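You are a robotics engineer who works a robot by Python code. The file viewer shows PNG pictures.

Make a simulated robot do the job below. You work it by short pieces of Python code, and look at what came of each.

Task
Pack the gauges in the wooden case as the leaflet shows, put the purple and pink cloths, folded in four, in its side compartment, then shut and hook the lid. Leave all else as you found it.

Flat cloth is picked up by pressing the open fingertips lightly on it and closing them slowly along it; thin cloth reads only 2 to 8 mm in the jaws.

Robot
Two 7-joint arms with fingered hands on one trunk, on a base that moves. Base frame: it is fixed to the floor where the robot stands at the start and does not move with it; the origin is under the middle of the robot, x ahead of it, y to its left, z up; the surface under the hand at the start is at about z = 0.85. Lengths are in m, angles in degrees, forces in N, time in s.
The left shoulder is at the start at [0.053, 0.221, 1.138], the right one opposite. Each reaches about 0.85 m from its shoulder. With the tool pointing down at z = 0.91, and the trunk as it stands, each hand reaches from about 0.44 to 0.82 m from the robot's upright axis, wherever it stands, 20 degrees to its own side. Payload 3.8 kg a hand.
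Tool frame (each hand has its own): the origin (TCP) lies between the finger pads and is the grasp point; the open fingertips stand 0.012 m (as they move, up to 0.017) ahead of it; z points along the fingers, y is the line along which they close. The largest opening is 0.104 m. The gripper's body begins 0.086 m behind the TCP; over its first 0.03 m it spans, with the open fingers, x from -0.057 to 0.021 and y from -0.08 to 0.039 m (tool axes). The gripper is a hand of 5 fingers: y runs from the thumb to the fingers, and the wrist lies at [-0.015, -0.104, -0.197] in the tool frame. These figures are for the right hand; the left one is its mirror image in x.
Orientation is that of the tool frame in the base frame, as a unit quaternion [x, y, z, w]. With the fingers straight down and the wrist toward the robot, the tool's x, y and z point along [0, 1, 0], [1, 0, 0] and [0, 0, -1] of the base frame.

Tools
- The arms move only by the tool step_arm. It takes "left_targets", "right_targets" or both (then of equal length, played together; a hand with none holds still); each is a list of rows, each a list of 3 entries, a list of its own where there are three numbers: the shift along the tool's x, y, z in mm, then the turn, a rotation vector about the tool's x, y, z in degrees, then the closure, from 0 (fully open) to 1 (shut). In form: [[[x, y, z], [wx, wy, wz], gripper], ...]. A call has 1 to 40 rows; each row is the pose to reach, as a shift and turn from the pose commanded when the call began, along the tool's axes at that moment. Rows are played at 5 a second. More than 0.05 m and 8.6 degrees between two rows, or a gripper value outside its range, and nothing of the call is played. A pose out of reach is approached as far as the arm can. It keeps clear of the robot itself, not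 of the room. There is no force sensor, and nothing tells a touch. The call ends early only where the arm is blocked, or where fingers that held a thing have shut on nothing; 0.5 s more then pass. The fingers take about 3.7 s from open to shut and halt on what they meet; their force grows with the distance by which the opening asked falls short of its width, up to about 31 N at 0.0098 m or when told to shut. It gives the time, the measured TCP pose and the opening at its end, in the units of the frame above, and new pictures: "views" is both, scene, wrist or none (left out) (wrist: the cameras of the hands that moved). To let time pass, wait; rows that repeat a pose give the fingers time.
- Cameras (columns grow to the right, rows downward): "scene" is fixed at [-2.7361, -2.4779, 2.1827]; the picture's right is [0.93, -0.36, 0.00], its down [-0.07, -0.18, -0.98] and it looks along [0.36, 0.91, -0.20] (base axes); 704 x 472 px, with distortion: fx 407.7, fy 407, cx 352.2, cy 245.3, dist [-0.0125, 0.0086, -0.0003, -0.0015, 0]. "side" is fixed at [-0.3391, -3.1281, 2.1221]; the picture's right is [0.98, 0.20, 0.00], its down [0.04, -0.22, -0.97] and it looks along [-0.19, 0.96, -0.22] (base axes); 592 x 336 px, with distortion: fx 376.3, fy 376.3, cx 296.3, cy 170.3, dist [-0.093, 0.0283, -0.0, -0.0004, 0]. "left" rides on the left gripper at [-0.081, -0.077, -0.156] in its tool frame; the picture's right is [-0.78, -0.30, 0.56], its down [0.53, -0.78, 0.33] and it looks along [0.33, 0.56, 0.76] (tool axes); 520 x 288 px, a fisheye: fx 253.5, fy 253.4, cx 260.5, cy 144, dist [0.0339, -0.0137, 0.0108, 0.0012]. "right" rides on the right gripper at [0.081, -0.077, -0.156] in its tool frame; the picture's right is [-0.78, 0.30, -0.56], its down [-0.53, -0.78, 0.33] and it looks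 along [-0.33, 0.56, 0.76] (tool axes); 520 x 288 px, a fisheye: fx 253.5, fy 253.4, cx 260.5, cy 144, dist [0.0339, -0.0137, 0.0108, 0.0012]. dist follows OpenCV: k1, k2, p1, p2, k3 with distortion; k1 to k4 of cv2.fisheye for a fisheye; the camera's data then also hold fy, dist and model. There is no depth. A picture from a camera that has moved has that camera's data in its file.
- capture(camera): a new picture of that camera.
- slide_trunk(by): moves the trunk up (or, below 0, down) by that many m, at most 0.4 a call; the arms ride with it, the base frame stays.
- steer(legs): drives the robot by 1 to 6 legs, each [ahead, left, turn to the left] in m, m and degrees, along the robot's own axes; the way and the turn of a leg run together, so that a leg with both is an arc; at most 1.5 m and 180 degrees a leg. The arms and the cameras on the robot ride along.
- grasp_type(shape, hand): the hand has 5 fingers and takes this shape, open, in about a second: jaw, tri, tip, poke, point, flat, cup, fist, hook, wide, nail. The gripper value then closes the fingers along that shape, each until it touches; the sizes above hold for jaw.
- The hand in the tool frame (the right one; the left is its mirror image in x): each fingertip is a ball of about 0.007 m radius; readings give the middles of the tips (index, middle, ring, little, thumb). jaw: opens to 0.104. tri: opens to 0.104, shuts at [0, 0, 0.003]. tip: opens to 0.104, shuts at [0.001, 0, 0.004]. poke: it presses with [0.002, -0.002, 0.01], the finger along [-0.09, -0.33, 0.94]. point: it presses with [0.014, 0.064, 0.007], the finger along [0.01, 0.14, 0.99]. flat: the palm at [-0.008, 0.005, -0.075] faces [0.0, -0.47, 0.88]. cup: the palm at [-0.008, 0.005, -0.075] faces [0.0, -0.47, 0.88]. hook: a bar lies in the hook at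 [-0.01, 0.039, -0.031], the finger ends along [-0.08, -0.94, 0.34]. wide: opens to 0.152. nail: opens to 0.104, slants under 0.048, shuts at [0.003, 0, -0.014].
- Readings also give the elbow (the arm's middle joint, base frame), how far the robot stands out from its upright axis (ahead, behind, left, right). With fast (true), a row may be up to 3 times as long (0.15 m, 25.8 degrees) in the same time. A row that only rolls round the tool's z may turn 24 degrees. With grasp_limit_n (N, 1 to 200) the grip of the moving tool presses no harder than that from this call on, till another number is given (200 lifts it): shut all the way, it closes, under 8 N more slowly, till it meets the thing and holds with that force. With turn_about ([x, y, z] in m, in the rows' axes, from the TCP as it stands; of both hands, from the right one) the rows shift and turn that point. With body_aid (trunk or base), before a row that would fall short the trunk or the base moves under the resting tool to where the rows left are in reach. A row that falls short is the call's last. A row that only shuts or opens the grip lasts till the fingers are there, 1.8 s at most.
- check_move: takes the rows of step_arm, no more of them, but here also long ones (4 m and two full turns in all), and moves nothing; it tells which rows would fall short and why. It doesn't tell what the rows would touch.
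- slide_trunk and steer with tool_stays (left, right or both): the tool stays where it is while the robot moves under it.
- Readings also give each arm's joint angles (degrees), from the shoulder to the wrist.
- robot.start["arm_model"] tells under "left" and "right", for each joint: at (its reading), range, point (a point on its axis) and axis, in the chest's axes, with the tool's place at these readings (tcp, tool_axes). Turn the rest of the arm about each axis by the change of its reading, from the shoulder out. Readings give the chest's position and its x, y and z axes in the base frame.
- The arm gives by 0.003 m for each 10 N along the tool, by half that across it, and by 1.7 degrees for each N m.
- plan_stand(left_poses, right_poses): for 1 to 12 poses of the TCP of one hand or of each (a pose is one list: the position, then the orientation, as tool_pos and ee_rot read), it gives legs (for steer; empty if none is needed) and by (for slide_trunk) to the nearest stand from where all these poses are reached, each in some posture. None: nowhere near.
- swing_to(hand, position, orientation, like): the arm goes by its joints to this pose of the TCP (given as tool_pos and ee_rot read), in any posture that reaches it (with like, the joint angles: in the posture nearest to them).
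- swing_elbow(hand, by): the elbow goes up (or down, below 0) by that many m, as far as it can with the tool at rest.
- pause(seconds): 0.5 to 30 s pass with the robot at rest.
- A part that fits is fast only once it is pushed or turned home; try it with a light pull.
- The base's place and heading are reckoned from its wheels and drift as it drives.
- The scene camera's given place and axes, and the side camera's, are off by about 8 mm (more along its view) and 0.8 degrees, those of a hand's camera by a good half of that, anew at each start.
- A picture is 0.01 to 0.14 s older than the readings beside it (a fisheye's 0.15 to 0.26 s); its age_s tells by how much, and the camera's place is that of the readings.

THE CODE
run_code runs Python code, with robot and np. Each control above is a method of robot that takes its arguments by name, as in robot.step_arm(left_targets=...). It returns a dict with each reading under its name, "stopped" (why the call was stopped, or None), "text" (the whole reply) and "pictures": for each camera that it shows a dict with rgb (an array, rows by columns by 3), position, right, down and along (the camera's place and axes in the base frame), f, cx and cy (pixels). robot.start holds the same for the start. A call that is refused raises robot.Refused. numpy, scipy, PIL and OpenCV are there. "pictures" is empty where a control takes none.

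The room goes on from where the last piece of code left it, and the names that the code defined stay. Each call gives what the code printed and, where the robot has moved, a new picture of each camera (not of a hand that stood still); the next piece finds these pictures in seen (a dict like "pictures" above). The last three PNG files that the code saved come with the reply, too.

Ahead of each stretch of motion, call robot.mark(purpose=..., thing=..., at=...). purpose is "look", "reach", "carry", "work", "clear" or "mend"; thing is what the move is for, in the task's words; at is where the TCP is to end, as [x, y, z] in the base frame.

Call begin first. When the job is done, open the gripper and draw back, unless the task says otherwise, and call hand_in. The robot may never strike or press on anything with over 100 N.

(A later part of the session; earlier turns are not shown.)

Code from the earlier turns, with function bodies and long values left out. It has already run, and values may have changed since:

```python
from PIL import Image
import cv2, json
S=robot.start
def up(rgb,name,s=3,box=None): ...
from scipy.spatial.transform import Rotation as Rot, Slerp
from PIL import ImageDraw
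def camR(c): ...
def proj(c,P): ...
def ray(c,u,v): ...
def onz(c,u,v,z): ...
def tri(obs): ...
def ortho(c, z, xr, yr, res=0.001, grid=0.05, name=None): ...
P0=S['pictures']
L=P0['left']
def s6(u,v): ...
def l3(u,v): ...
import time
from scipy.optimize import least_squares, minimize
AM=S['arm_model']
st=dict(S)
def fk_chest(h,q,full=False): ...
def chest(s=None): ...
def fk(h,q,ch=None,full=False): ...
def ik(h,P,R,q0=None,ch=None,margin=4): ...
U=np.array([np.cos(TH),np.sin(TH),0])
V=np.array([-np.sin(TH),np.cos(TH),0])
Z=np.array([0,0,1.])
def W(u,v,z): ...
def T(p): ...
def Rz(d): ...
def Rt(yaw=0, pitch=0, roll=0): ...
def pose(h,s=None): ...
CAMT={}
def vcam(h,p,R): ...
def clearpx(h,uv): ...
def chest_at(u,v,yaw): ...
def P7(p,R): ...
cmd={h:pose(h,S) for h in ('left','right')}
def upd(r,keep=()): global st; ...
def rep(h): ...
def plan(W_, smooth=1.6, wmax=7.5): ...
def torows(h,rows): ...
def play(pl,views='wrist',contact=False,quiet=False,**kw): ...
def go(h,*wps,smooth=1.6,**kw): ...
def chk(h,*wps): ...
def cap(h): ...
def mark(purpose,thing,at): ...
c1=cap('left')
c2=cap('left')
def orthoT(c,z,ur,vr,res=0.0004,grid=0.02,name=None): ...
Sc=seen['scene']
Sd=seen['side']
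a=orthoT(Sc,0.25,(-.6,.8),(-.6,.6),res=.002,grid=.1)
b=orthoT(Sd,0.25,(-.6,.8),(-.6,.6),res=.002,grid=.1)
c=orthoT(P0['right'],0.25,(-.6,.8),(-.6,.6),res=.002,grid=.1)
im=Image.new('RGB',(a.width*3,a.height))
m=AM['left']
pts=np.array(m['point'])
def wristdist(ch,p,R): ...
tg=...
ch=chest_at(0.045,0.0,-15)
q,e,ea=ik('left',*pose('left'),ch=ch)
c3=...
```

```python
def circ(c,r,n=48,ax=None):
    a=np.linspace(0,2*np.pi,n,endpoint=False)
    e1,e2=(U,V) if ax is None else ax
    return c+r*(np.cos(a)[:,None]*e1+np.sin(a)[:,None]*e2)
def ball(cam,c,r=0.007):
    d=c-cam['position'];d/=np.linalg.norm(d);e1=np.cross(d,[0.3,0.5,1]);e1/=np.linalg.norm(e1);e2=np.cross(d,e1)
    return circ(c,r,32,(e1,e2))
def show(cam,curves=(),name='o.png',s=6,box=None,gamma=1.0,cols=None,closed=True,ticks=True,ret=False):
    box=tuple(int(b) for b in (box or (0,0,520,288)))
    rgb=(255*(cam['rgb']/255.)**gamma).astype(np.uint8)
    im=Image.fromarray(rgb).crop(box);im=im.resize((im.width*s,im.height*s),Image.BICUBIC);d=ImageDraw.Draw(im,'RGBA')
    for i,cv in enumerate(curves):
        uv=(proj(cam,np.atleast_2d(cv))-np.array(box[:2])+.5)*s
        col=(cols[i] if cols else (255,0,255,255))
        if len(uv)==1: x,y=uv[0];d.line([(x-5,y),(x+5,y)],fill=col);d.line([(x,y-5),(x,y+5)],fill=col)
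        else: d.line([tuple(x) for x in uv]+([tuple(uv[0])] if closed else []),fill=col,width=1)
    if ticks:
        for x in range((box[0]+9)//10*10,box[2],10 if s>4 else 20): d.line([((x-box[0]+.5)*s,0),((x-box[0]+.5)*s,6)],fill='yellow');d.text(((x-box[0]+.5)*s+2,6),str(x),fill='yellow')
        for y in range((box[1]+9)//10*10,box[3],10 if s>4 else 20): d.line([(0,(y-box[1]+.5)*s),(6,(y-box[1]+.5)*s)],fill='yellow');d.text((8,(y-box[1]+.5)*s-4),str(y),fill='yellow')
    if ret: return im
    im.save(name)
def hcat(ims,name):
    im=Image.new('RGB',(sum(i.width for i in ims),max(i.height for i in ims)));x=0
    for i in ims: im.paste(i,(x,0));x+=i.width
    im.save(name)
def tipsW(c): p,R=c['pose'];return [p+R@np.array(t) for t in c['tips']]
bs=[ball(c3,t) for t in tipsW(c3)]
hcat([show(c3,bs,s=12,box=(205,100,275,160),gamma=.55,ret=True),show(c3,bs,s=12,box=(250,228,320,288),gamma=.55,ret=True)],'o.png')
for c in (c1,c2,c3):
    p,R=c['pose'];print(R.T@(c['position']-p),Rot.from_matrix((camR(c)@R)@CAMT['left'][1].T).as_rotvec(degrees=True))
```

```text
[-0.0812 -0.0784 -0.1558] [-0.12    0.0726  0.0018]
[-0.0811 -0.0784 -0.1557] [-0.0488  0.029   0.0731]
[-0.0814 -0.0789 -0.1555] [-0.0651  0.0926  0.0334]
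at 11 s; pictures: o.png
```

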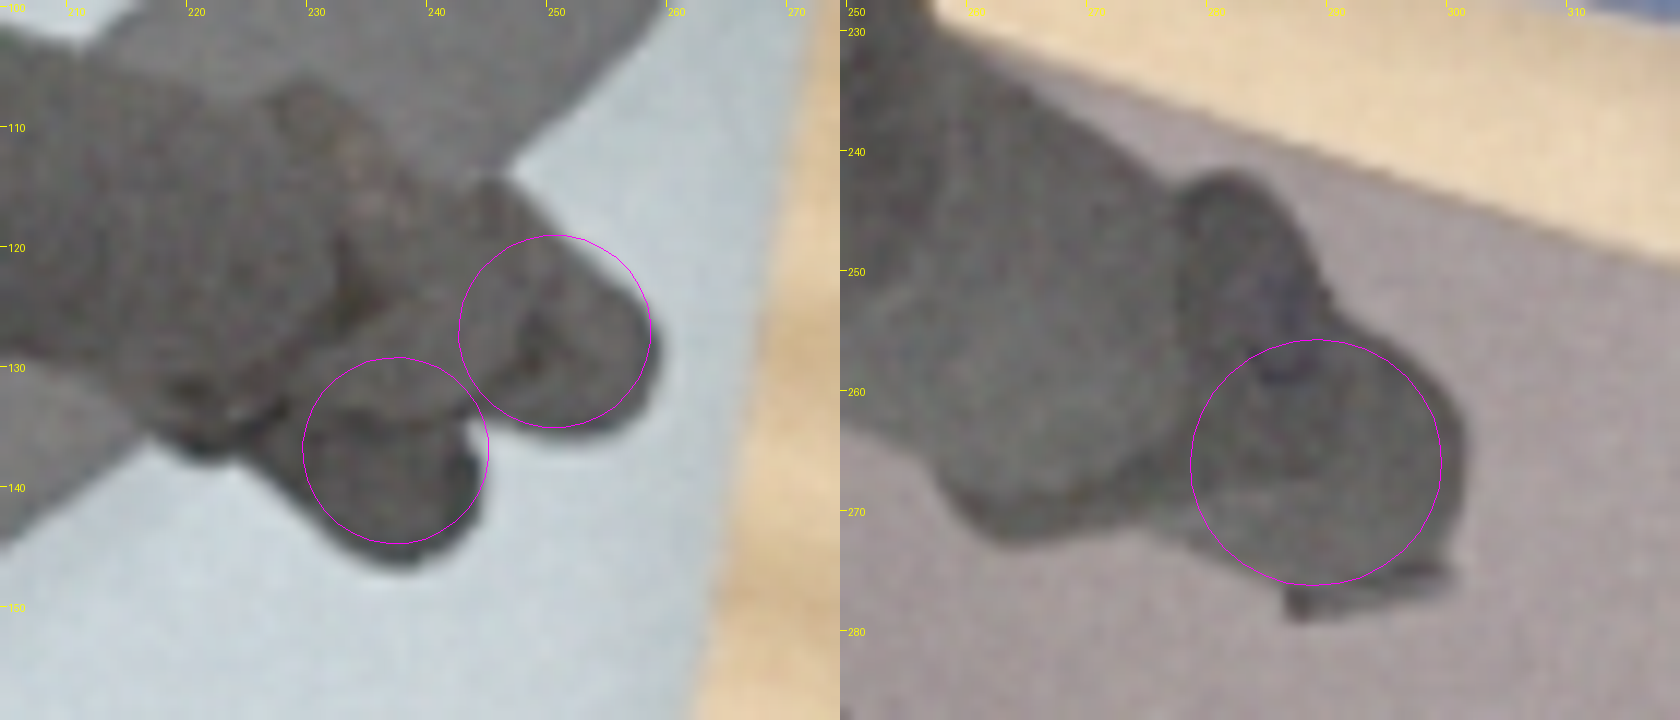

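```python
for z in (.853,.878,.92,.93): print(z,T(onz(c3,*l3(896,325),z)),T(onz(c3,*l3(860,305),z)))
p=W(.532,.598,.965);R=Rt(5)
print(ik('left',p,R))
mark('reach','orange plug gauge',p)
go('left',(W(.525,.59,1.0),R,0.55),(p,R,0.6,0.025))
c4=cap('left');up(c4['rgb'],'l.png',3);print(st['left_fingertips'])
```

```text
0.853 [0.5447 0.6142 0.853 ] [0.5563 0.6393 0.853 ]
0.878 [0.5382 0.6005 0.878 ] [0.549  0.6239 0.878 ]
0.92 [0.5273 0.5775 0.92  ] [0.5367 0.598  0.92  ]
0.93 [0.5247 0.572  0.93  ] [0.5338 0.5918 0.93  ]
(array([125.4416, 118.023 , -98.8874,  88.4896,  83.6628, -68.2227, -10.9927]), np.float64(0.00019086683414787993), np.float64(7.599111580620367e-05))
left T [0.5319 0.5976 0.9649] yaw,pitch,roll [ 4.7  0.1 -0.1] gap 0.0385 q [122.2, 117.9, -97.7, 88.4, 85.6, -66.7, -11.3] t 13.4
   err mm [-0.1 -0.4 -0.1] rows 9
[[-0.0081, 0.0253, 0.0044], [0.0082, 0.0273, 0.0029], [0.0258, -0.0069, -0.0563], [0.036, -0.0077, -0.0633], [-0.0001, -0.0233, 0.0027]]
at 13 s; pictures: scene, left, side, l.png
```

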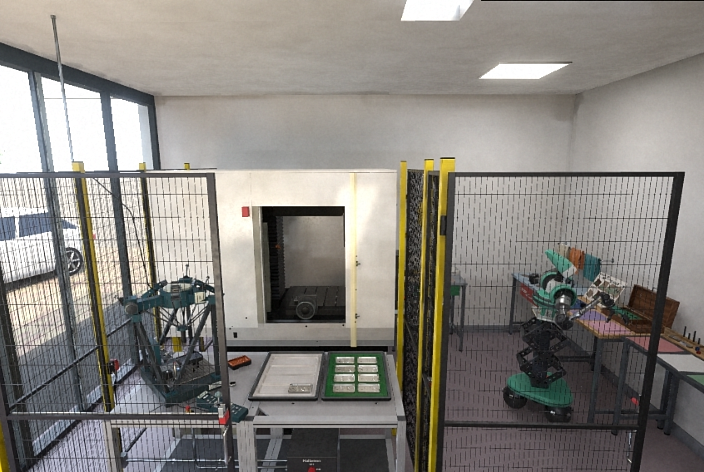

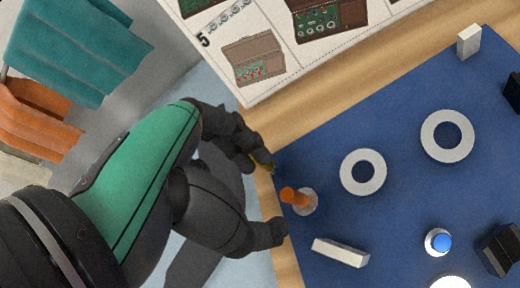

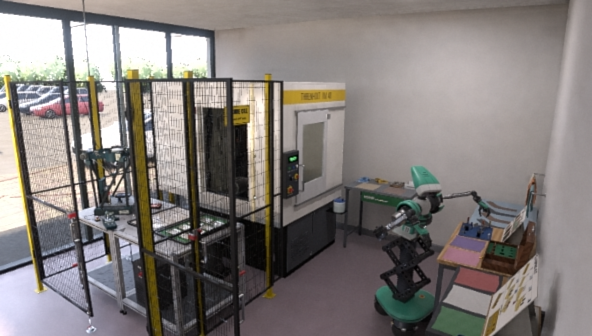

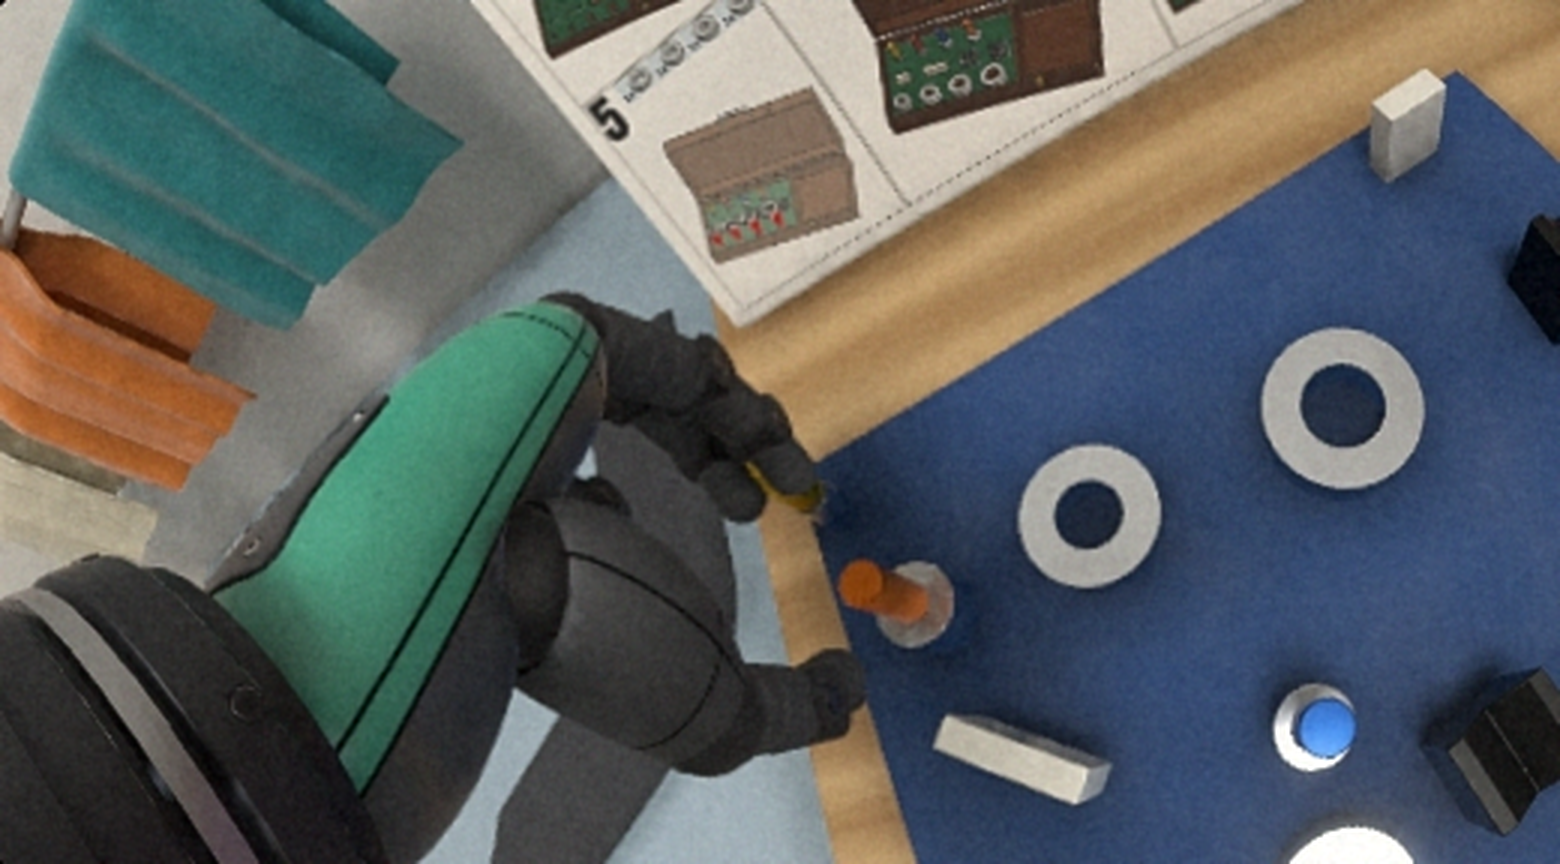

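```python
from scipy.ndimage import map_coordinates, gaussian_filter
for nm,a,b in [('or top',(860,305),(861,582)),('or body',(896,325),(915,604)),('bl top',(1058,523),(1325,726)),('bl body',(1080,527),(1314,727)),('ring3',(1031,324),(1089,515)),('ring4',(1224,350),(1342,407)),('matFR',(1509,170),(1455,72)),('matFL',(870,199),(815,462)),('slipL',(868,421),(934,746)),('slipS',(1452,181),(1447,86))]:
    p,e=tri([(c3,*l3(*a)),(c4,*l3(*b))]);print(nm,T(p),e)
PAR={};PRI={}
def par(n,v,sig=None,mean=None):
    PAR[n]=np.array(v,float)
    PRI[n]=(np.array(v if mean is None else mean,float),np.broadcast_to(np.array(1. if sig is None else sig,float),np.shape(v)).copy())
MOUNT0={'left':(np.array([-0.0813,-0.0785,-0.1557]),Rot.from_rotvec(np.radians([-.06,.05,.03])).as_matrix()@CAMT['left'][1]),'right':CAMT['right']}
par('mleft',np.zeros(6),[.004]*3+[.008]*3);par('mright',np.zeros(6),[.004]*3+[.008]*3)
par('b0',np.zeros(3),[.01,.01,.02]);par('b1',np.zeros(3),1e-6)
VIEW={}
def addview(n,c,base='b1'):
    c['name']=n;c['bs']=base;VIEW[n]=c
    if 'hand' not in c: raise Exception
    c['sm']=gaussian_filter(c['rgb'].astype(float),(0.5,0.5,0))
    par('v'+n,np.zeros(6),[.002]*3+[.004]*3)
def rv(w): return Rot.from_rotvec(w).as_matrix()
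def truepose(c,P=None):
    P=P or PAR
    p,R=c['pose'];b=P[c['bs']];e=P['v'+c['name']];Rb=Rz(np.degrees(b[2]));c0=W(.6,.2,0)
    return Rb@(p-c0)+c0+np.array([b[0],b[1],0])+e[:3],rv(e[3:])@Rb@R
def camat(h,p,R,P=None,c=None):
    P=P or PAR;m=P['m'+h];c=dict(c or P0[h])
    c['position']=p+R@(MOUNT0[h][0]+m[:3]);M=rv(m[3:])@MOUNT0[h][1]@R.T
    c['right'],c['down'],c['along']=M;return c
def CAM(n,P=None):
    c=VIEW[n];return camat(c['hand'],*truepose(c,P),P,c)
# curves give points and tangents (table coordinates in the parameters)
def c_circ(u,v,z,r,n=28):
    a=np.linspace(0,2*np.pi,n,endpoint=False)[:,None]
    return W(u,v,z)+r*(np.cos(a)*U+np.sin(a)*V),-np.sin(a)*U+np.cos(a)*V
def c_seg(a,b,n=8,m=.15):
    t=np.linspace(m,1-m,n)[:,None];d=(b-a)/np.linalg.norm(b-a)
    return a+t*(b-a),np.tile(d,(n,1))
def cat(*cs): return np.vstack([c[0] for c in cs]),np.vstack([c[1] for c in cs])
def rectpts(u,v,z,yaw,a,b):
    e1=np.cos(yaw)*U+np.sin(yaw)*V;e2=-np.sin(yaw)*U+np.cos(yaw)*V;c=W(u,v,z)
    return [c+a/2*e1+b/2*e2,c+a/2*e1-b/2*e2,c-a/2*e1-b/2*e2,c-a/2*e1+b/2*e2]
def c_rect(u,v,z,yaw,a,b,na=4,nb=8,m=.2,sides=(0,1,2,3)):
    k=rectpts(u,v,z,yaw,a,b);return cat(*[c_seg(k[i],k[(i+1)%4],nb if i%2==0 else na,m) for i in sides])
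CUR={};OBS={};PTS=[]
def edges(c,P3,T3,rad,hm=True,minmag=6):
    uv=proj(c,P3);t=proj(c,P3+T3*1e-4)-uv;t/=np.linalg.norm(t,axis=1)[:,None];n=np.stack([-t[:,1],t[:,0]],1)
    s=np.arange(-rad-1,rad+1.01,.25)
    pr=0
    for o in (-.7,0,.7):
        X=uv[:,None,:]+s[None,:,None]*n[:,None,:]+o*t[:,None,:]
        pr=pr+np.stack([map_coordinates(c['sm'][...,k],[X[...,1],X[...,0]],order=1,mode='nearest') for k in range(3)],-1)/3
    g=np.linalg.norm(pr[:,4:]-pr[:,:-4],axis=2);s=s[2:-2]
    gw=g*np.exp(-.5*(s/(rad*1.0))**2)*(np.abs(s)<=rad);k=gw.argmax(1);off=np.zeros(len(uv));ok=np.zeros(len(uv),bool)
    for i,j in enumerate(k):
        while 0<j<len(s)-1 and max(g[i,j-1],g[i,j+1])>g[i,j]: j+=1 if g[i,j+1]>g[i,j-1] else -1
        if j<2 or j>len(s)-3 or g[i,j]<minmag: continue
        w=np.maximum(g[i,max(j-4,0):j+5]-.6*g[i,j],0);off[i]=(w*s[max(j-4,0):j+5]).sum()/w.sum();ok[i]=abs(off[i])<=rad
    e=uv+off[:,None]*n
    ok&=(uv[:,0]>2)&(uv[:,0]<517)&(uv[:,1]>2)&(uv[:,1]<285)
    if hm:
        ok&=clearpx(c['hand'],uv)>0
        if 'occ' in c: ok&=c['occ'][np.clip(uv[:,1],0,287).astype(int),np.clip(uv[:,0],0,519).astype(int)]==0
    return e,n,ok
def solve(free,views=None,rads=(3,2,1.5),curves=None,verbose=True,sig=.5):
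    views=views or list(VIEW)
    for rad in rads:
        data={}
        for vn in views:
            c=CAM(vn);data[vn]=[]
            for cn in OBS.get(vn,[]):
                if curves and cn not in curves: continue
                e,n,ok=edges(c,*CUR[cn](PAR),rad,hm=not cn.startswith('@'))
                if ok.any(): data[vn].append((cn,e[ok],n[ok],ok))
        idx=np.cumsum([0]+[PAR[k].size for k in free]);sc=np.concatenate([np.minimum(PRI[k][1],.002).ravel() for k in free]);x0=np.concatenate([PAR[k].ravel() for k in free])
        def un(x):
            P=dict(PAR);y=x0+x*sc
            for i,k in enumerate(free): P[k]=y[idx[i]:idx[i+1]]
            return P
        def f(x,parts=False):
            P=un(x);out=[];cache={}
            for vn in views:
                c=CAM(vn,P);d=data[vn]
                if d:
                    for cn,*_ in d:
                        if cn not in cache: cache[cn]=CUR[cn](P)[0]
                    r=((proj(c,np.vstack([cache[cn][ok] for cn,e,n,ok in d]))-np.vstack([k[1] for k in d]))*np.vstack([k[2] for k in d])).sum(1)/sig
                    if parts: print(vn,len(r),'mad px',round(float(np.median(abs(r))*sig),2),'pose err mm/deg',np.round(T(P['v'+vn][:3])*1000,1),np.round(np.degrees(P['v'+vn][3:]),2))
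                    out.append(np.sign(r)*np.sqrt(np.log1p(r*r))*.7)
                for v2,fn,px,s_ in PTS:
                    if v2==vn: out.append((proj(c,fn(P))-px)/s_)
            out+=[((P[k]-PRI[k][0])/PRI[k][1]).ravel() for k in free]
            return np.concatenate(out)
        s=least_squares(f,np.zeros(len(x0)),max_nfev=12,diff_step=None);PAR.update(un(s.x))
    if verbose: x0=x0+s.x*sc;f(np.zeros(len(x0)),True)
    return s
def showfit(vn,box=None,s=3,gamma=.8,name='o.png',extra=(),ret=False):
    c=CAM(vn);im=show(c,extra,s=s,box=box,gamma=gamma,ret=True);d=ImageDraw.Draw(im);b=np.array((box or (0,0))[:2])
    for cn in OBS.get(vn,[]):
        for x,y in (proj(c,CUR[cn](PAR)[0])-b+.5)*s: d.ellipse([x-1,y-1,x+1,y+1],fill=(255,0,255))
    if ret: return im
    im.save(name)
```

```text
or top [0.5365 0.597  0.9221] [array([-0.2, -0.3]), array([0.4, 0.3])]
or body [0.5365 0.5977 0.8828] [array([0.1, 0.2]), array([-0.3, -0.3])]
bl top [0.4495 0.4939 0.9144] [array([-0.1,  0.1]), array([-0. , -0.1])]
bl body [0.4488 0.4939 0.8744] [array([-0.1,  0.2]), array([-0.1, -0.4])]
ring3 [0.5443 0.5331 0.8628] [array([-0., -0.]), array([-0.,  0.])]
ring4 [0.5354 0.4379 0.8631] [array([0. , 0.4]), array([-0.3, -0.4])]
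matFR [0.6375 0.2934 0.8457] [array([0.1, 0.6]), array([-0.5, -0.5])]
matFL [0.6011 0.6149 0.894 ] [array([0.9, 1.1]), array([-1.7, -0.9])]
slipL [0.4873 0.6061 0.8831] [array([ 0. , -0.5]), array([0.3, 0.7])]
slipS [0.6083 0.3342 0.8878] [array([0.3, 1.4]), array([-1.2, -1.2])]
at 13 s; pictures: none, as the robot has not moved
```

```python
cL=dict(L);cL.update(hand='left',pose=pose('left',S),tips=S['left_fingertips'])
addview('L',cL,'b0');addview('c1',c1,'b0');addview('c2',c2,'b0');addview('c3',c3);addview('c4',c4)
def occ(c,*polys):
    m=np.zeros((288,520),np.uint8)
    for p in polys: cv2.fillPoly(m,[np.array(p,np.int32)],1)
    c['occ']=m
occ(c4,[(230,105),(277,152),(277,172),(250,178),(230,160)],[(240,215),(290,212),(292,240),(245,260)])
par('zm',[.851],.003,[.851])
par('mat',[.497,.464,np.radians(2),.266,.342],[.02,.02,.1,.02,.02])
CUR['mat']=lambda P:c_rect(*P['mat'][:2],P['zm'][0],*P['mat'][2:],na=12,nb=16,m=.04)
par('hr',[.012],.005)
for i,(u,v,ro,ri) in enumerate([(.402,.350,.0195,.0075),(.392,.501,.0225,.0095),(.5443,.5331,.025,.012),(.5354,.4379,.028,.0145)]):
    k=f'r{i+1}';par(k,[u,v,ro,ri],.01)
    CUR[k]=lambda P,k=k:cat(c_circ(*P[k][:2],P['zm'][0]+P['hr'][0],P[k][2]),c_circ(*P[k][:2],P['zm'][0]+P['hr'][0],P[k][3],16))
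# plugs: u,v,top height,handle r,body height,body r
for k,v in dict(org=[.5365,.597,.07,.0065,.03,.014],blu=[.449,.494,.066,.0065,.026,.012],red=[.4,.617,.07,.0065,.03,.009],yel=[.594,.622,.07,.0065,.03,.007]).items():
    par(k,v,[.01,.01,.01,.002,.01,.003])
    CUR[k]=lambda P,k=k:c_circ(*P[k][:2],P['zm'][0]+P[k][2],P[k][3],14)
    CUR[k+'B']=lambda P,k=k:c_circ(*P[k][:2],P['zm'][0]+P[k][4],P[k][5],24)
PAR['red'][:2]=T(onz(c3,*l3(779,582),.921))[:2];PAR['yel'][:2]=T(onz(c3,*l3(829,197),.921))[:2]
def rect_from(c,px,z):
    k=np.array([T(onz(c,*l3(*p),z))[:2] for p in px]);ce=k.mean(0);e2=(k[0]-k[1]+k[3]-k[2])/2;e1=(k[0]-k[3]+k[1]-k[2])/2
    return [*ce,np.arctan2(-e2[0],e2[1]),np.linalg.norm(e1),np.linalg.norm(e2)]
par('sS',rect_from(c3,[(1387,160),(1451,160),(1452,182),(1388,182)],.886)+[.035],[.01,.01,.2,.005,.005,.01])
par('sL',rect_from(c4,[(948,716),(1094,772),(1080,803),(934,746)],.886)+[.035],[.01,.01,.2,.005,.005,.01])
for k in('sS','sL'): CUR[k]=lambda P,k=k:c_rect(*P[k][:2],P['zm'][0]+P[k][5],*P[k][2:5],na=4,nb=8)
print(PAR['sS'],PAR['sL'])
OBS['c2']=['mat','r1','r2','r3','r4','org','orgB','blu','bluB','red','yel','sS','sL']
OBS['c3']=list(OBS['c2']);OBS['c4']=['mat','r2','r3','r4','org','orgB','blu','bluB','sS','sL']
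OBS['L']=['mat','r1','r2','sS'];OBS['c1']=['mat','sS']
# leaflet corners as points
par('lfBR',T(W(.713,.231,.85)),.05);par('lfBL',[.713,.66,.85],.05);par('lfTL',T([1.0512,0.2935,1.1047]),.05)
for vn,k,px in [('L','lfBR',(878,311)),('c1','lfBR',(1549,680)),('L','lfTL',(324,190)),('c1','lfTL',(789,239)),('c1','lfBL',(864,677)),('c2','lfBL',(877,77)),('c3','lfBL',(873,67)),('c4','lfBL',(737,325))]:
    PTS.append((vn,lambda P,k=k:W(*P[k]),np.array(l3(*px)),.7))
# fingertips tie the mount to the hand
for i,dp in [(0,(.9,1.9)),(1,(0,2.2)),(4,(1.5,.3))]:
    px=proj(c3,tipsW(c3)[i])+dp
    PTS.append(('c3',lambda P,i=i:(lambda p,R:p+R@np.array(c3['tips'][i]))(*truepose(c3,P)),px,1.2))
FREE=['mleft','b0','zm','mat','hr','r1','r2','r3','r4','org','blu','red','yel','sS','sL','lfBR','lfBL','lfTL']+['v'+n for n in VIEW]
t0=time.time();solve(FREE,rads=(5,3,2,1.5));print(time.time()-t0)
for k in FREE: print(k,PAR[k])
showfit('c4',(250,0,520,288),5,name='a.png');showfit('c3',(250,30,520,270),5,name='b.png')
```

```text
[0.6152 0.3485 0.0468 0.0105 0.0296 0.035 ] [ 0.4751  0.5817 -0.6986  0.0105  0.0509  0.035 ]
L 9 mad px 0.22 pose err mm/deg [-0.9  0.5  0.2] [ 0.12 -0.01  0.01]
c1 38 mad px 0.11 pose err mm/deg [-0.2  0.4  1.8] [ 0.07 -0.09  0.02]
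c2 374 mad px 0.09 pose err mm/deg [ 1.1 -0.9  1. ] [-0.08 -0.38  0.01]
c3 375 mad px 0.08 pose err mm/deg [-0.9  0.2 -1.7] [-0.02  0.19 -0.16]
c4 236 mad px 0.09 pose err mm/deg [ 0.4 -0.4 -1.2] [-0.07  0.16  0.2 ]
7.843079090118408
mleft [ 0.0004 -0.0011 -0.0011 -0.0086 -0.0002  0.0019]
b0 [-0.0018  0.002  -0.0049]
zm [0.8508]
mat [0.4967 0.4642 0.0299 0.2701 0.3505]
hr [0.016]
r1 [0.4039 0.3533 0.0195 0.0075]
r2 [0.3957 0.501  0.0225 0.0094]
r3 [0.545  0.5321 0.0252 0.0121]
r4 [0.5361 0.4373 0.0282 0.0147]
org [0.5388 0.5984 0.0683 0.0073 0.0287 0.0151]
blu [0.45   0.4932 0.0654 0.0074 0.0276 0.0124]
red [0.4041 0.6192 0.0712 0.0072 0.03   0.009 ]
yel [0.5949 0.623  0.0716 0.0068 0.03   0.007 ]
sS [0.6136 0.348  0.0399 0.0115 0.0299 0.0378]
sL [ 0.4764  0.5805 -0.6939  0.0116  0.0497  0.0389]
lfBR [0.7124 0.2325 0.8524]
lfBL [0.7161 0.648  0.858 ]
lfTL [0.8783 0.6513 1.1103]
vL [-0.0007  0.0008  0.0002  0.0021 -0.0001  0.0002]
vc1 [-0.0001  0.0005  0.0018  0.0013 -0.0016  0.0004]
vc2 [ 0.0007 -0.0012  0.001  -0.0014 -0.0066  0.0002]
vc3 [-0.0008  0.0005 -0.0017 -0.0003  0.0034 -0.0028]
vc4 [ 0.0002 -0.0005 -0.0012 -0.0012  0.0028  0.0035]
at 13 s; pictures: a.png, b.png
```

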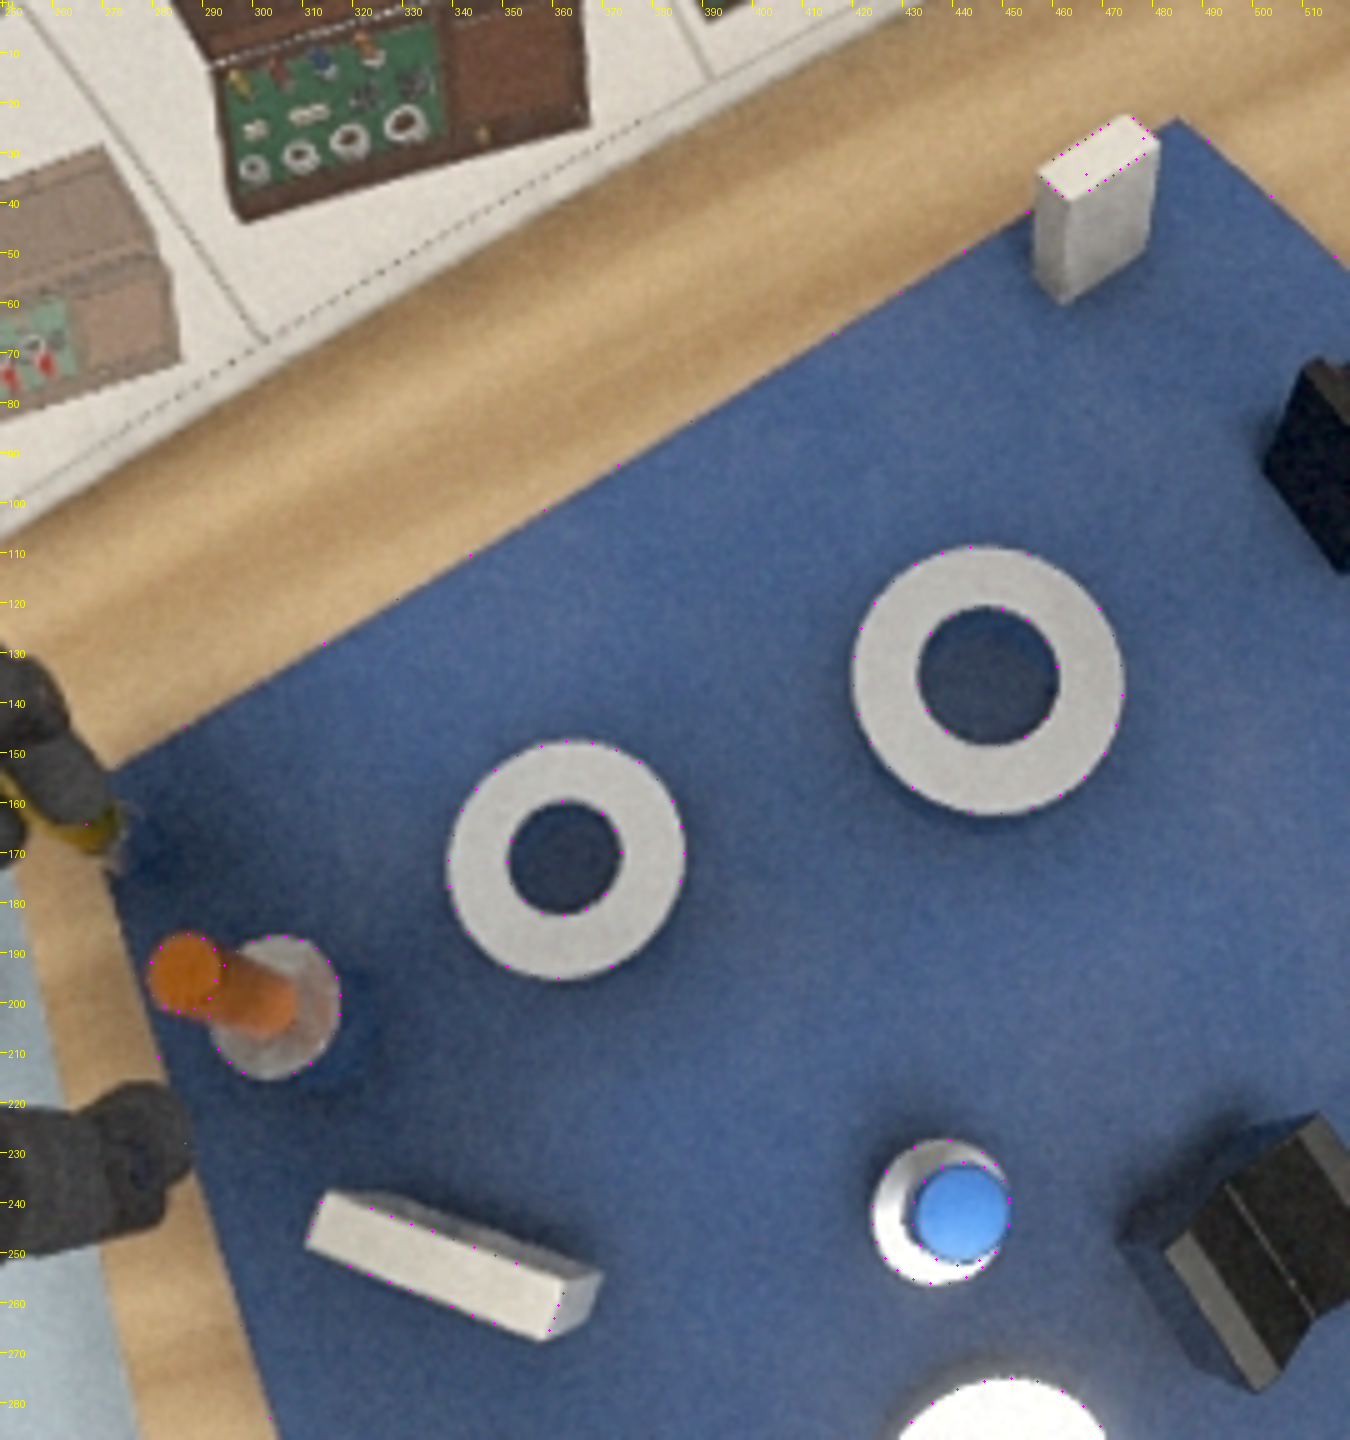

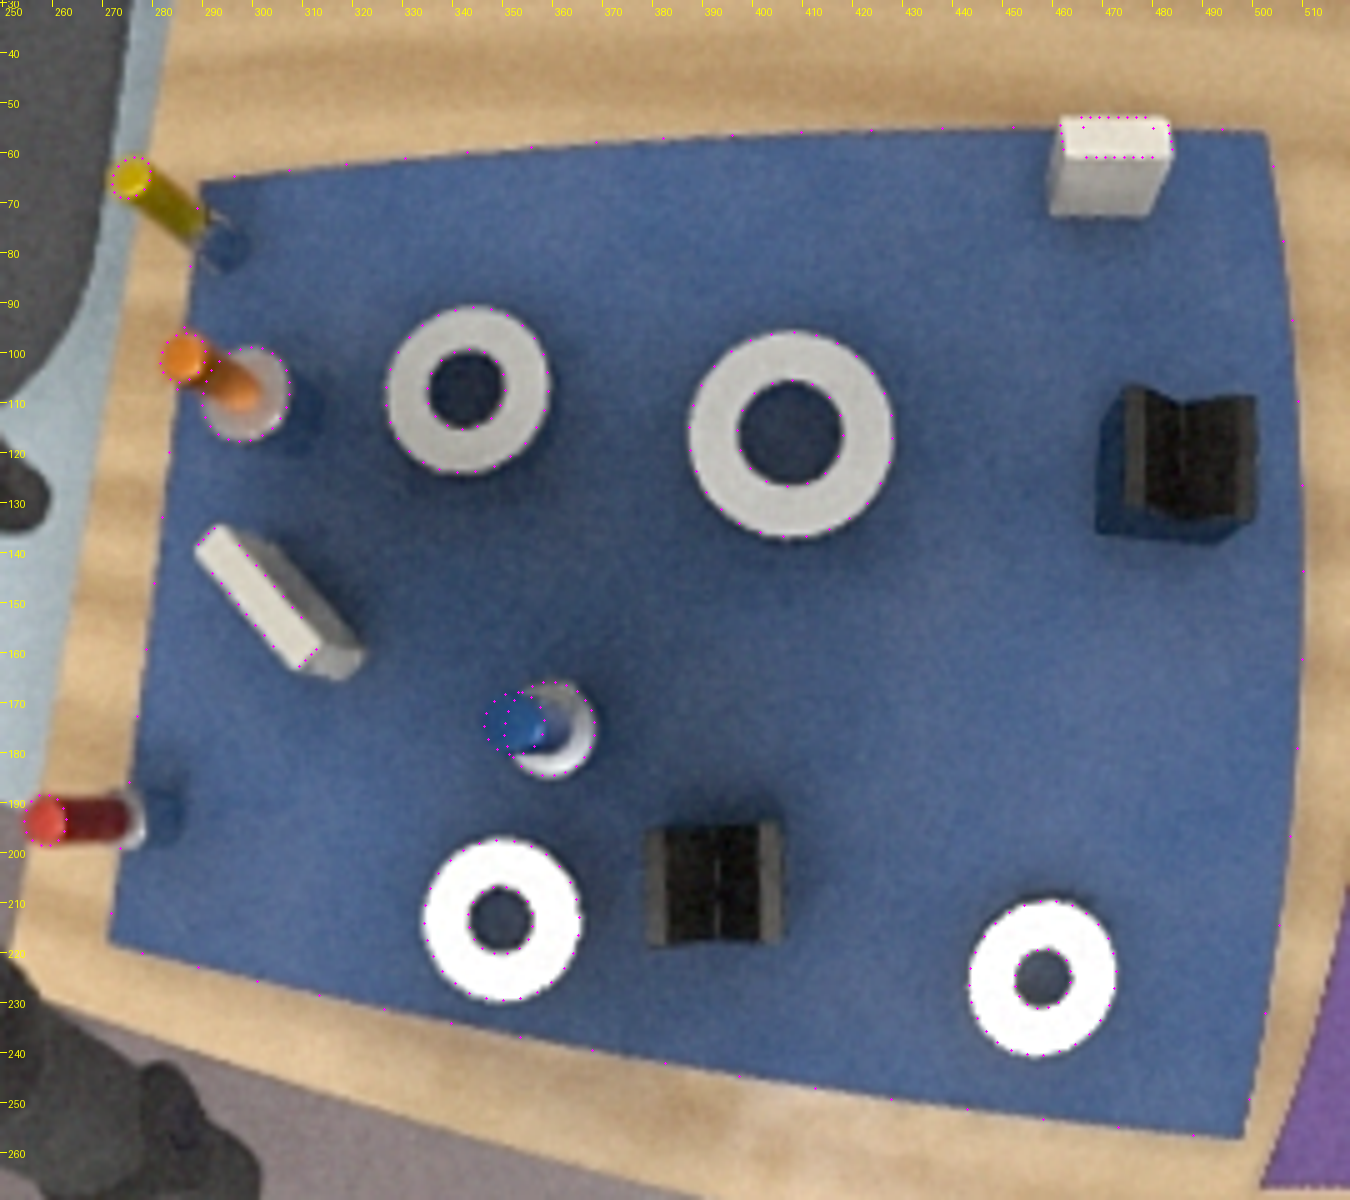

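```python
def told(vn,p,R):
    c=VIEW[vn];pt,Rtr=truepose(c);p0,R0=c['pose']
    return p0+(p-pt),R0@Rtr.T@R
def gv(gap): return float(np.clip(1-gap/0.102,0,1))
def grasp(h,n=15,g=1.0):
    p,R=cmd[h]
    r=play({h:[(p,R,g),(p,R,g)]},grasp_limit_n=n,contact=True);print(st[h+'_fingertips']);return r
R=Rt(5);p=W(*PAR['org'][:2],.911)-0.002*R[:,1]
p,R=told('c4',p,R)
mark('reach','orange plug gauge',p)
go('left',(p+Z*.025,R,.62,.025),(p,R,.64,.015),contact=True)
c5=cap('left')
addview('c5',c5);OBS['c5']=['mat','r3','r4','orgB','blu','bluB','sS','sL']
occ(c5,[(230,105),(277,152),(277,180),(250,180),(230,160)],[(240,205),(290,202),(292,240),(245,260)])
solve(['vc5'],['c5'],rads=(4,2,1.5))
pt,Rtr=truepose(c5);print('plug in tool',Rtr.T@(W(*PAR['org'][:2],.921)-pt),st['left_fingertips'])
showfit('c5',(200,100,400,288),6,extra=[circ(W(*PAR['org'][:2],.921),.007)])
```

```text
left T [0.5365 0.5995 0.9117] yaw,pitch,roll [5.3 0.1 0.3] gap 0.0383 q [122.3, 118.6, -105.7, 87.7, 85.3, -58.4, -11.6] t 14.8
   err mm [ 0.1  0.8 -0.5] rows 5
c5 170 mad px 0.12 pose err mm/deg [ 0.8 -0.8 -0.1] [ 0.08  0.14 -0.37]
plug in tool [-0.0003  0.0014 -0.0094] [[-0.0082, 0.0259, 0.0041], [0.0089, 0.0256, 0.0046], [0.0255, -0.0063, -0.055], [0.0356, -0.0079, -0.0622], [-0.0001, -0.0259, 0.0032]]
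at 15 s; pictures: scene, left, side, o.png
```

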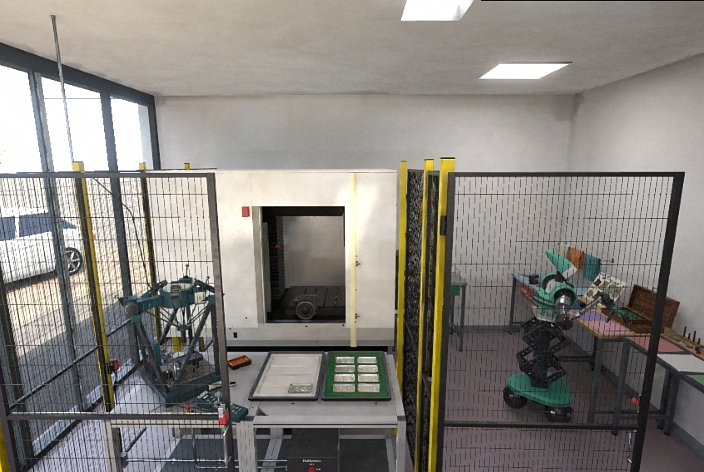

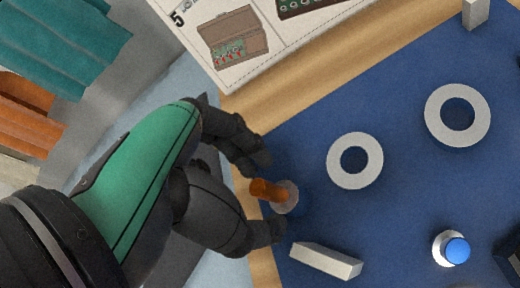

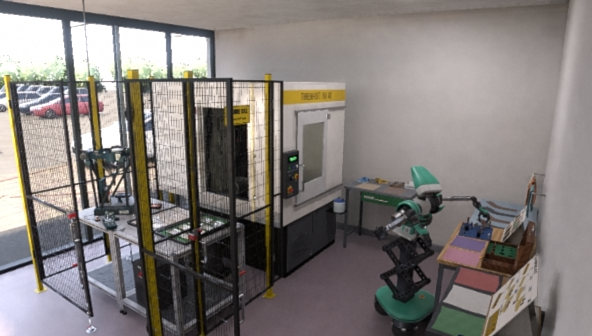

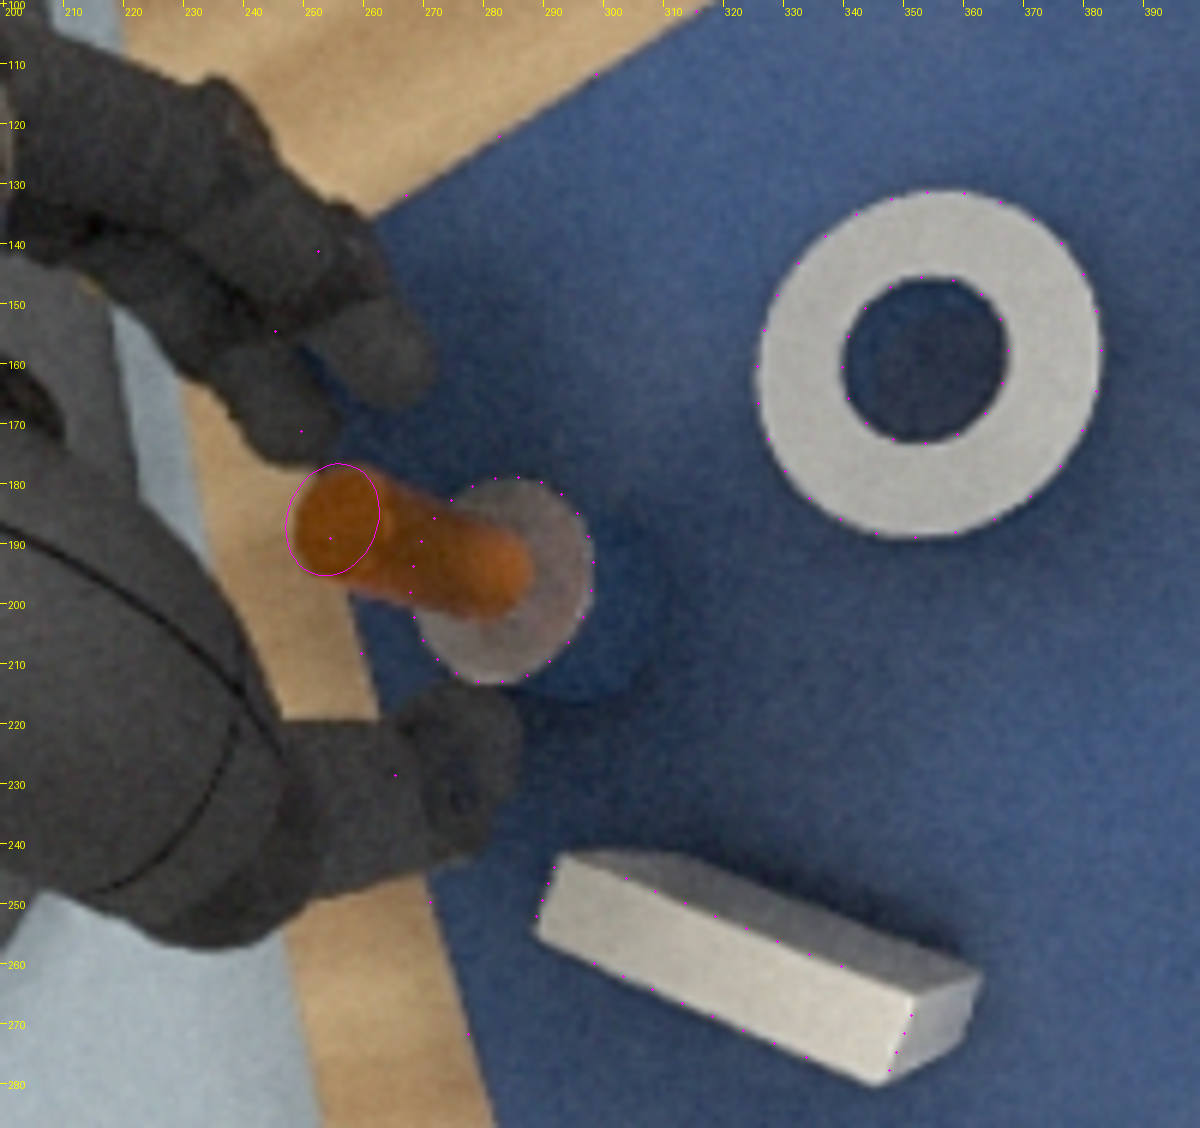

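```python
grasp('left',15)
c6=cap('left');addview('c6',c6);OBS['c6']=['mat','r3','r4','blu','bluB','sS','sL'];c6['occ']=c5['occ']
solve(['vc6'],['c6'],rads=(3,1.5))
o=PAR['org']
showfit('c6',(220,140,330,240),10,extra=[circ(W(*o[:2],.851+o[2]),.007),circ(W(*o[:2],.851+o[4]),.015),circ(W(*o[:2],.851),.015)])
```

```text
left T [0.5366 0.5986 0.9128] yaw,pitch,roll [ 5.2 -0.   0.3] gap 0.0074 q [122.2, 118.6, -105.5, 87.9, 85.2, -58.5, -11.4] t 17.9
   err mm [ 0.2 -0.1  0.6] rows 2
[[-0.008, 0.0067, 0.0029], [0.0095, 0.008, 0.0039], [0.0249, -0.006, -0.0654], [0.0369, -0.0059, -0.0708], [0.0001, -0.0132, 0.0028]]
c6 154 mad px 0.1 pose err mm/deg [ 1.1 -0.6 -2.7] [ 0.02 -0.01 -0.23]
at 18 s; pictures: scene, left, side, o.png
```

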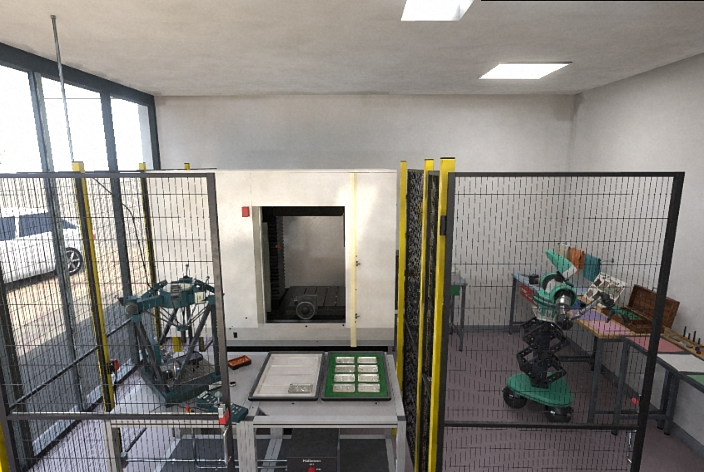

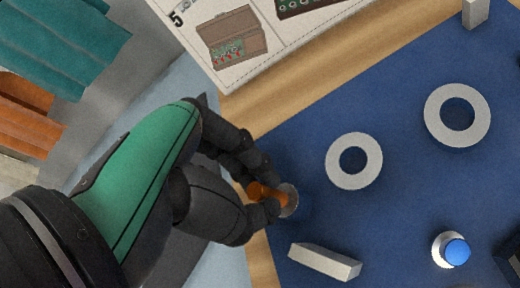

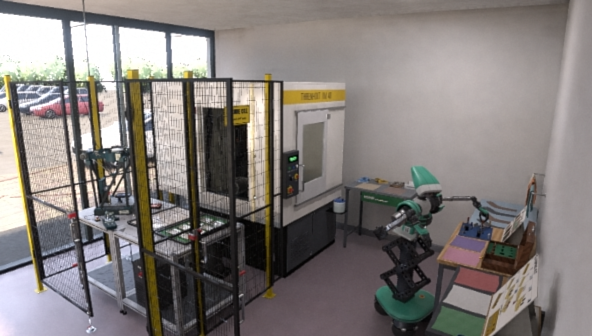

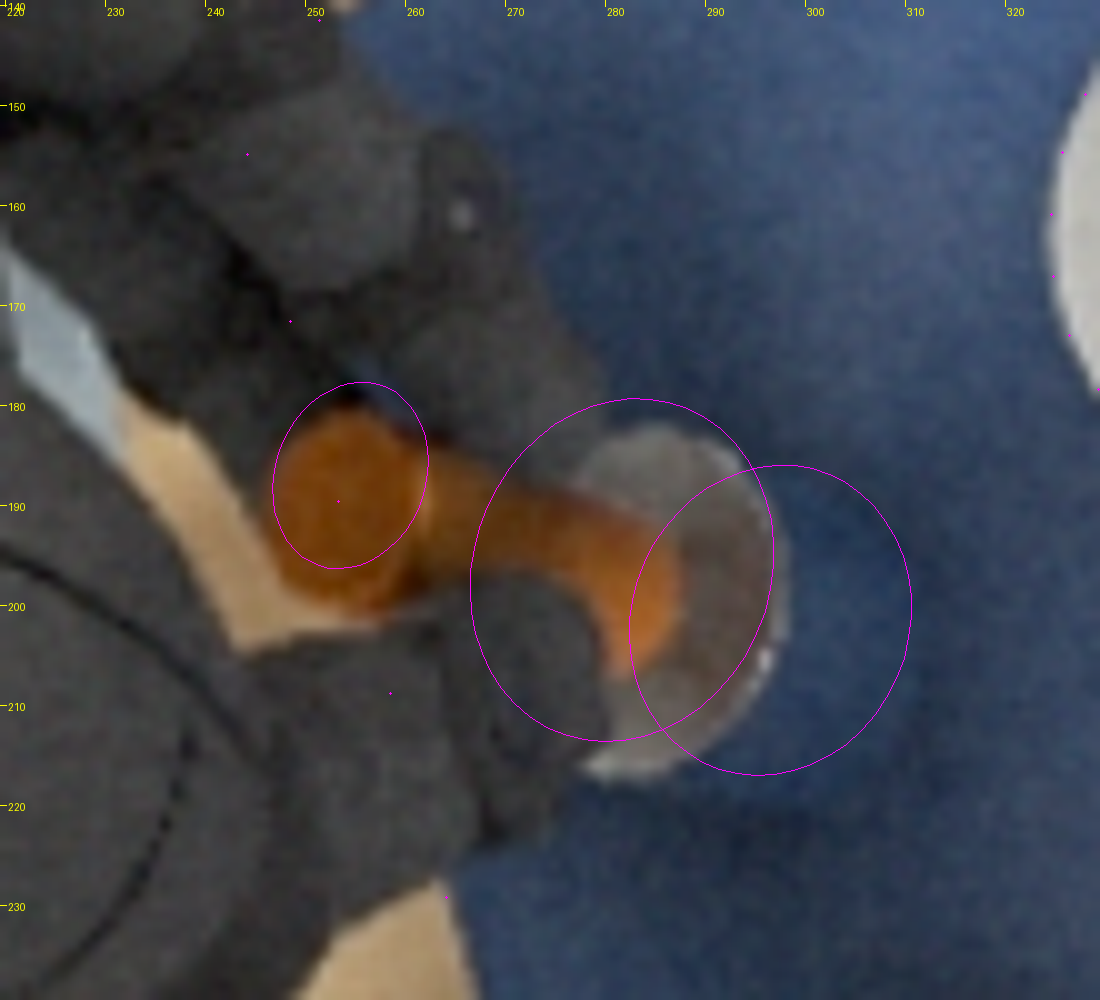

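```python
ins=np.array([W(u,v,.88) for u,v in [(.796,.153),(.795,.105),(.795,.052),(.793,-.005),(.735,.15),(.733,-.055),(.676,.161),(.67,-.036),(.64,.19),(.64,-.09),(.82,.19),(.82,-.09)]])
for t in [(.70,.2,1.0,0),(.72,.2,1.0,0),(.70,.17,1.02,0),(.68,.18,1.01,0),(.7,.2,1.01,10)]:
    c=vcam('left',W(*t[:3]),Rt(t[3]));print(t,clearpx('left',proj(c,ins)).round())
p0=cmd['left'][0];p=W(.69,.20,1.01)
mark('carry','orange plug gauge',W(.793,-.005,.92))
go('left',(p0+Z*.02,None,None,.012),(p0+Z*.085,None,None,.03),(W(.62,.38,1.01),Rt(3)),(p,Rt(0)))
c7=cap('left');up(c7['rgb'],'l.png',3)
```

```text
(0.7, 0.2, 1.0, 0) [59. 94. 81. 58. 87. 38. 70. 13. 36.  0. 29. 15.]
(0.72, 0.2, 1.0, 0) [ 67. 100.  92.  68.  91.  27.  61.   0.  19.   0.  36.  23.]
(0.7, 0.17, 1.02, 0) [ 47.  76. 102.  79.  73.  57.  47.  35.  26.   0.  20.  35.]
(0.68, 0.18, 1.01, 0) [44. 76. 83. 61. 68. 61. 60. 38. 27.  0. 17. 19.]
(0.7, 0.2, 1.01, 10) [ 75. 111.  94.  73.  98.  13.  66.   0.  32.   0.  46.  33.]
left T [0.6921 0.2005 1.01  ] yaw,pitch,roll [ 0.4 -0.3  0.1] gap 0.0068 q [115.9, 69.8, -100.0, 100.9, 69.7, -70.1, 49.6] t 21.8
   err mm [2.1 0.5 0. ] rows 17
at 22 s; pictures: scene, left, side, l.png
```

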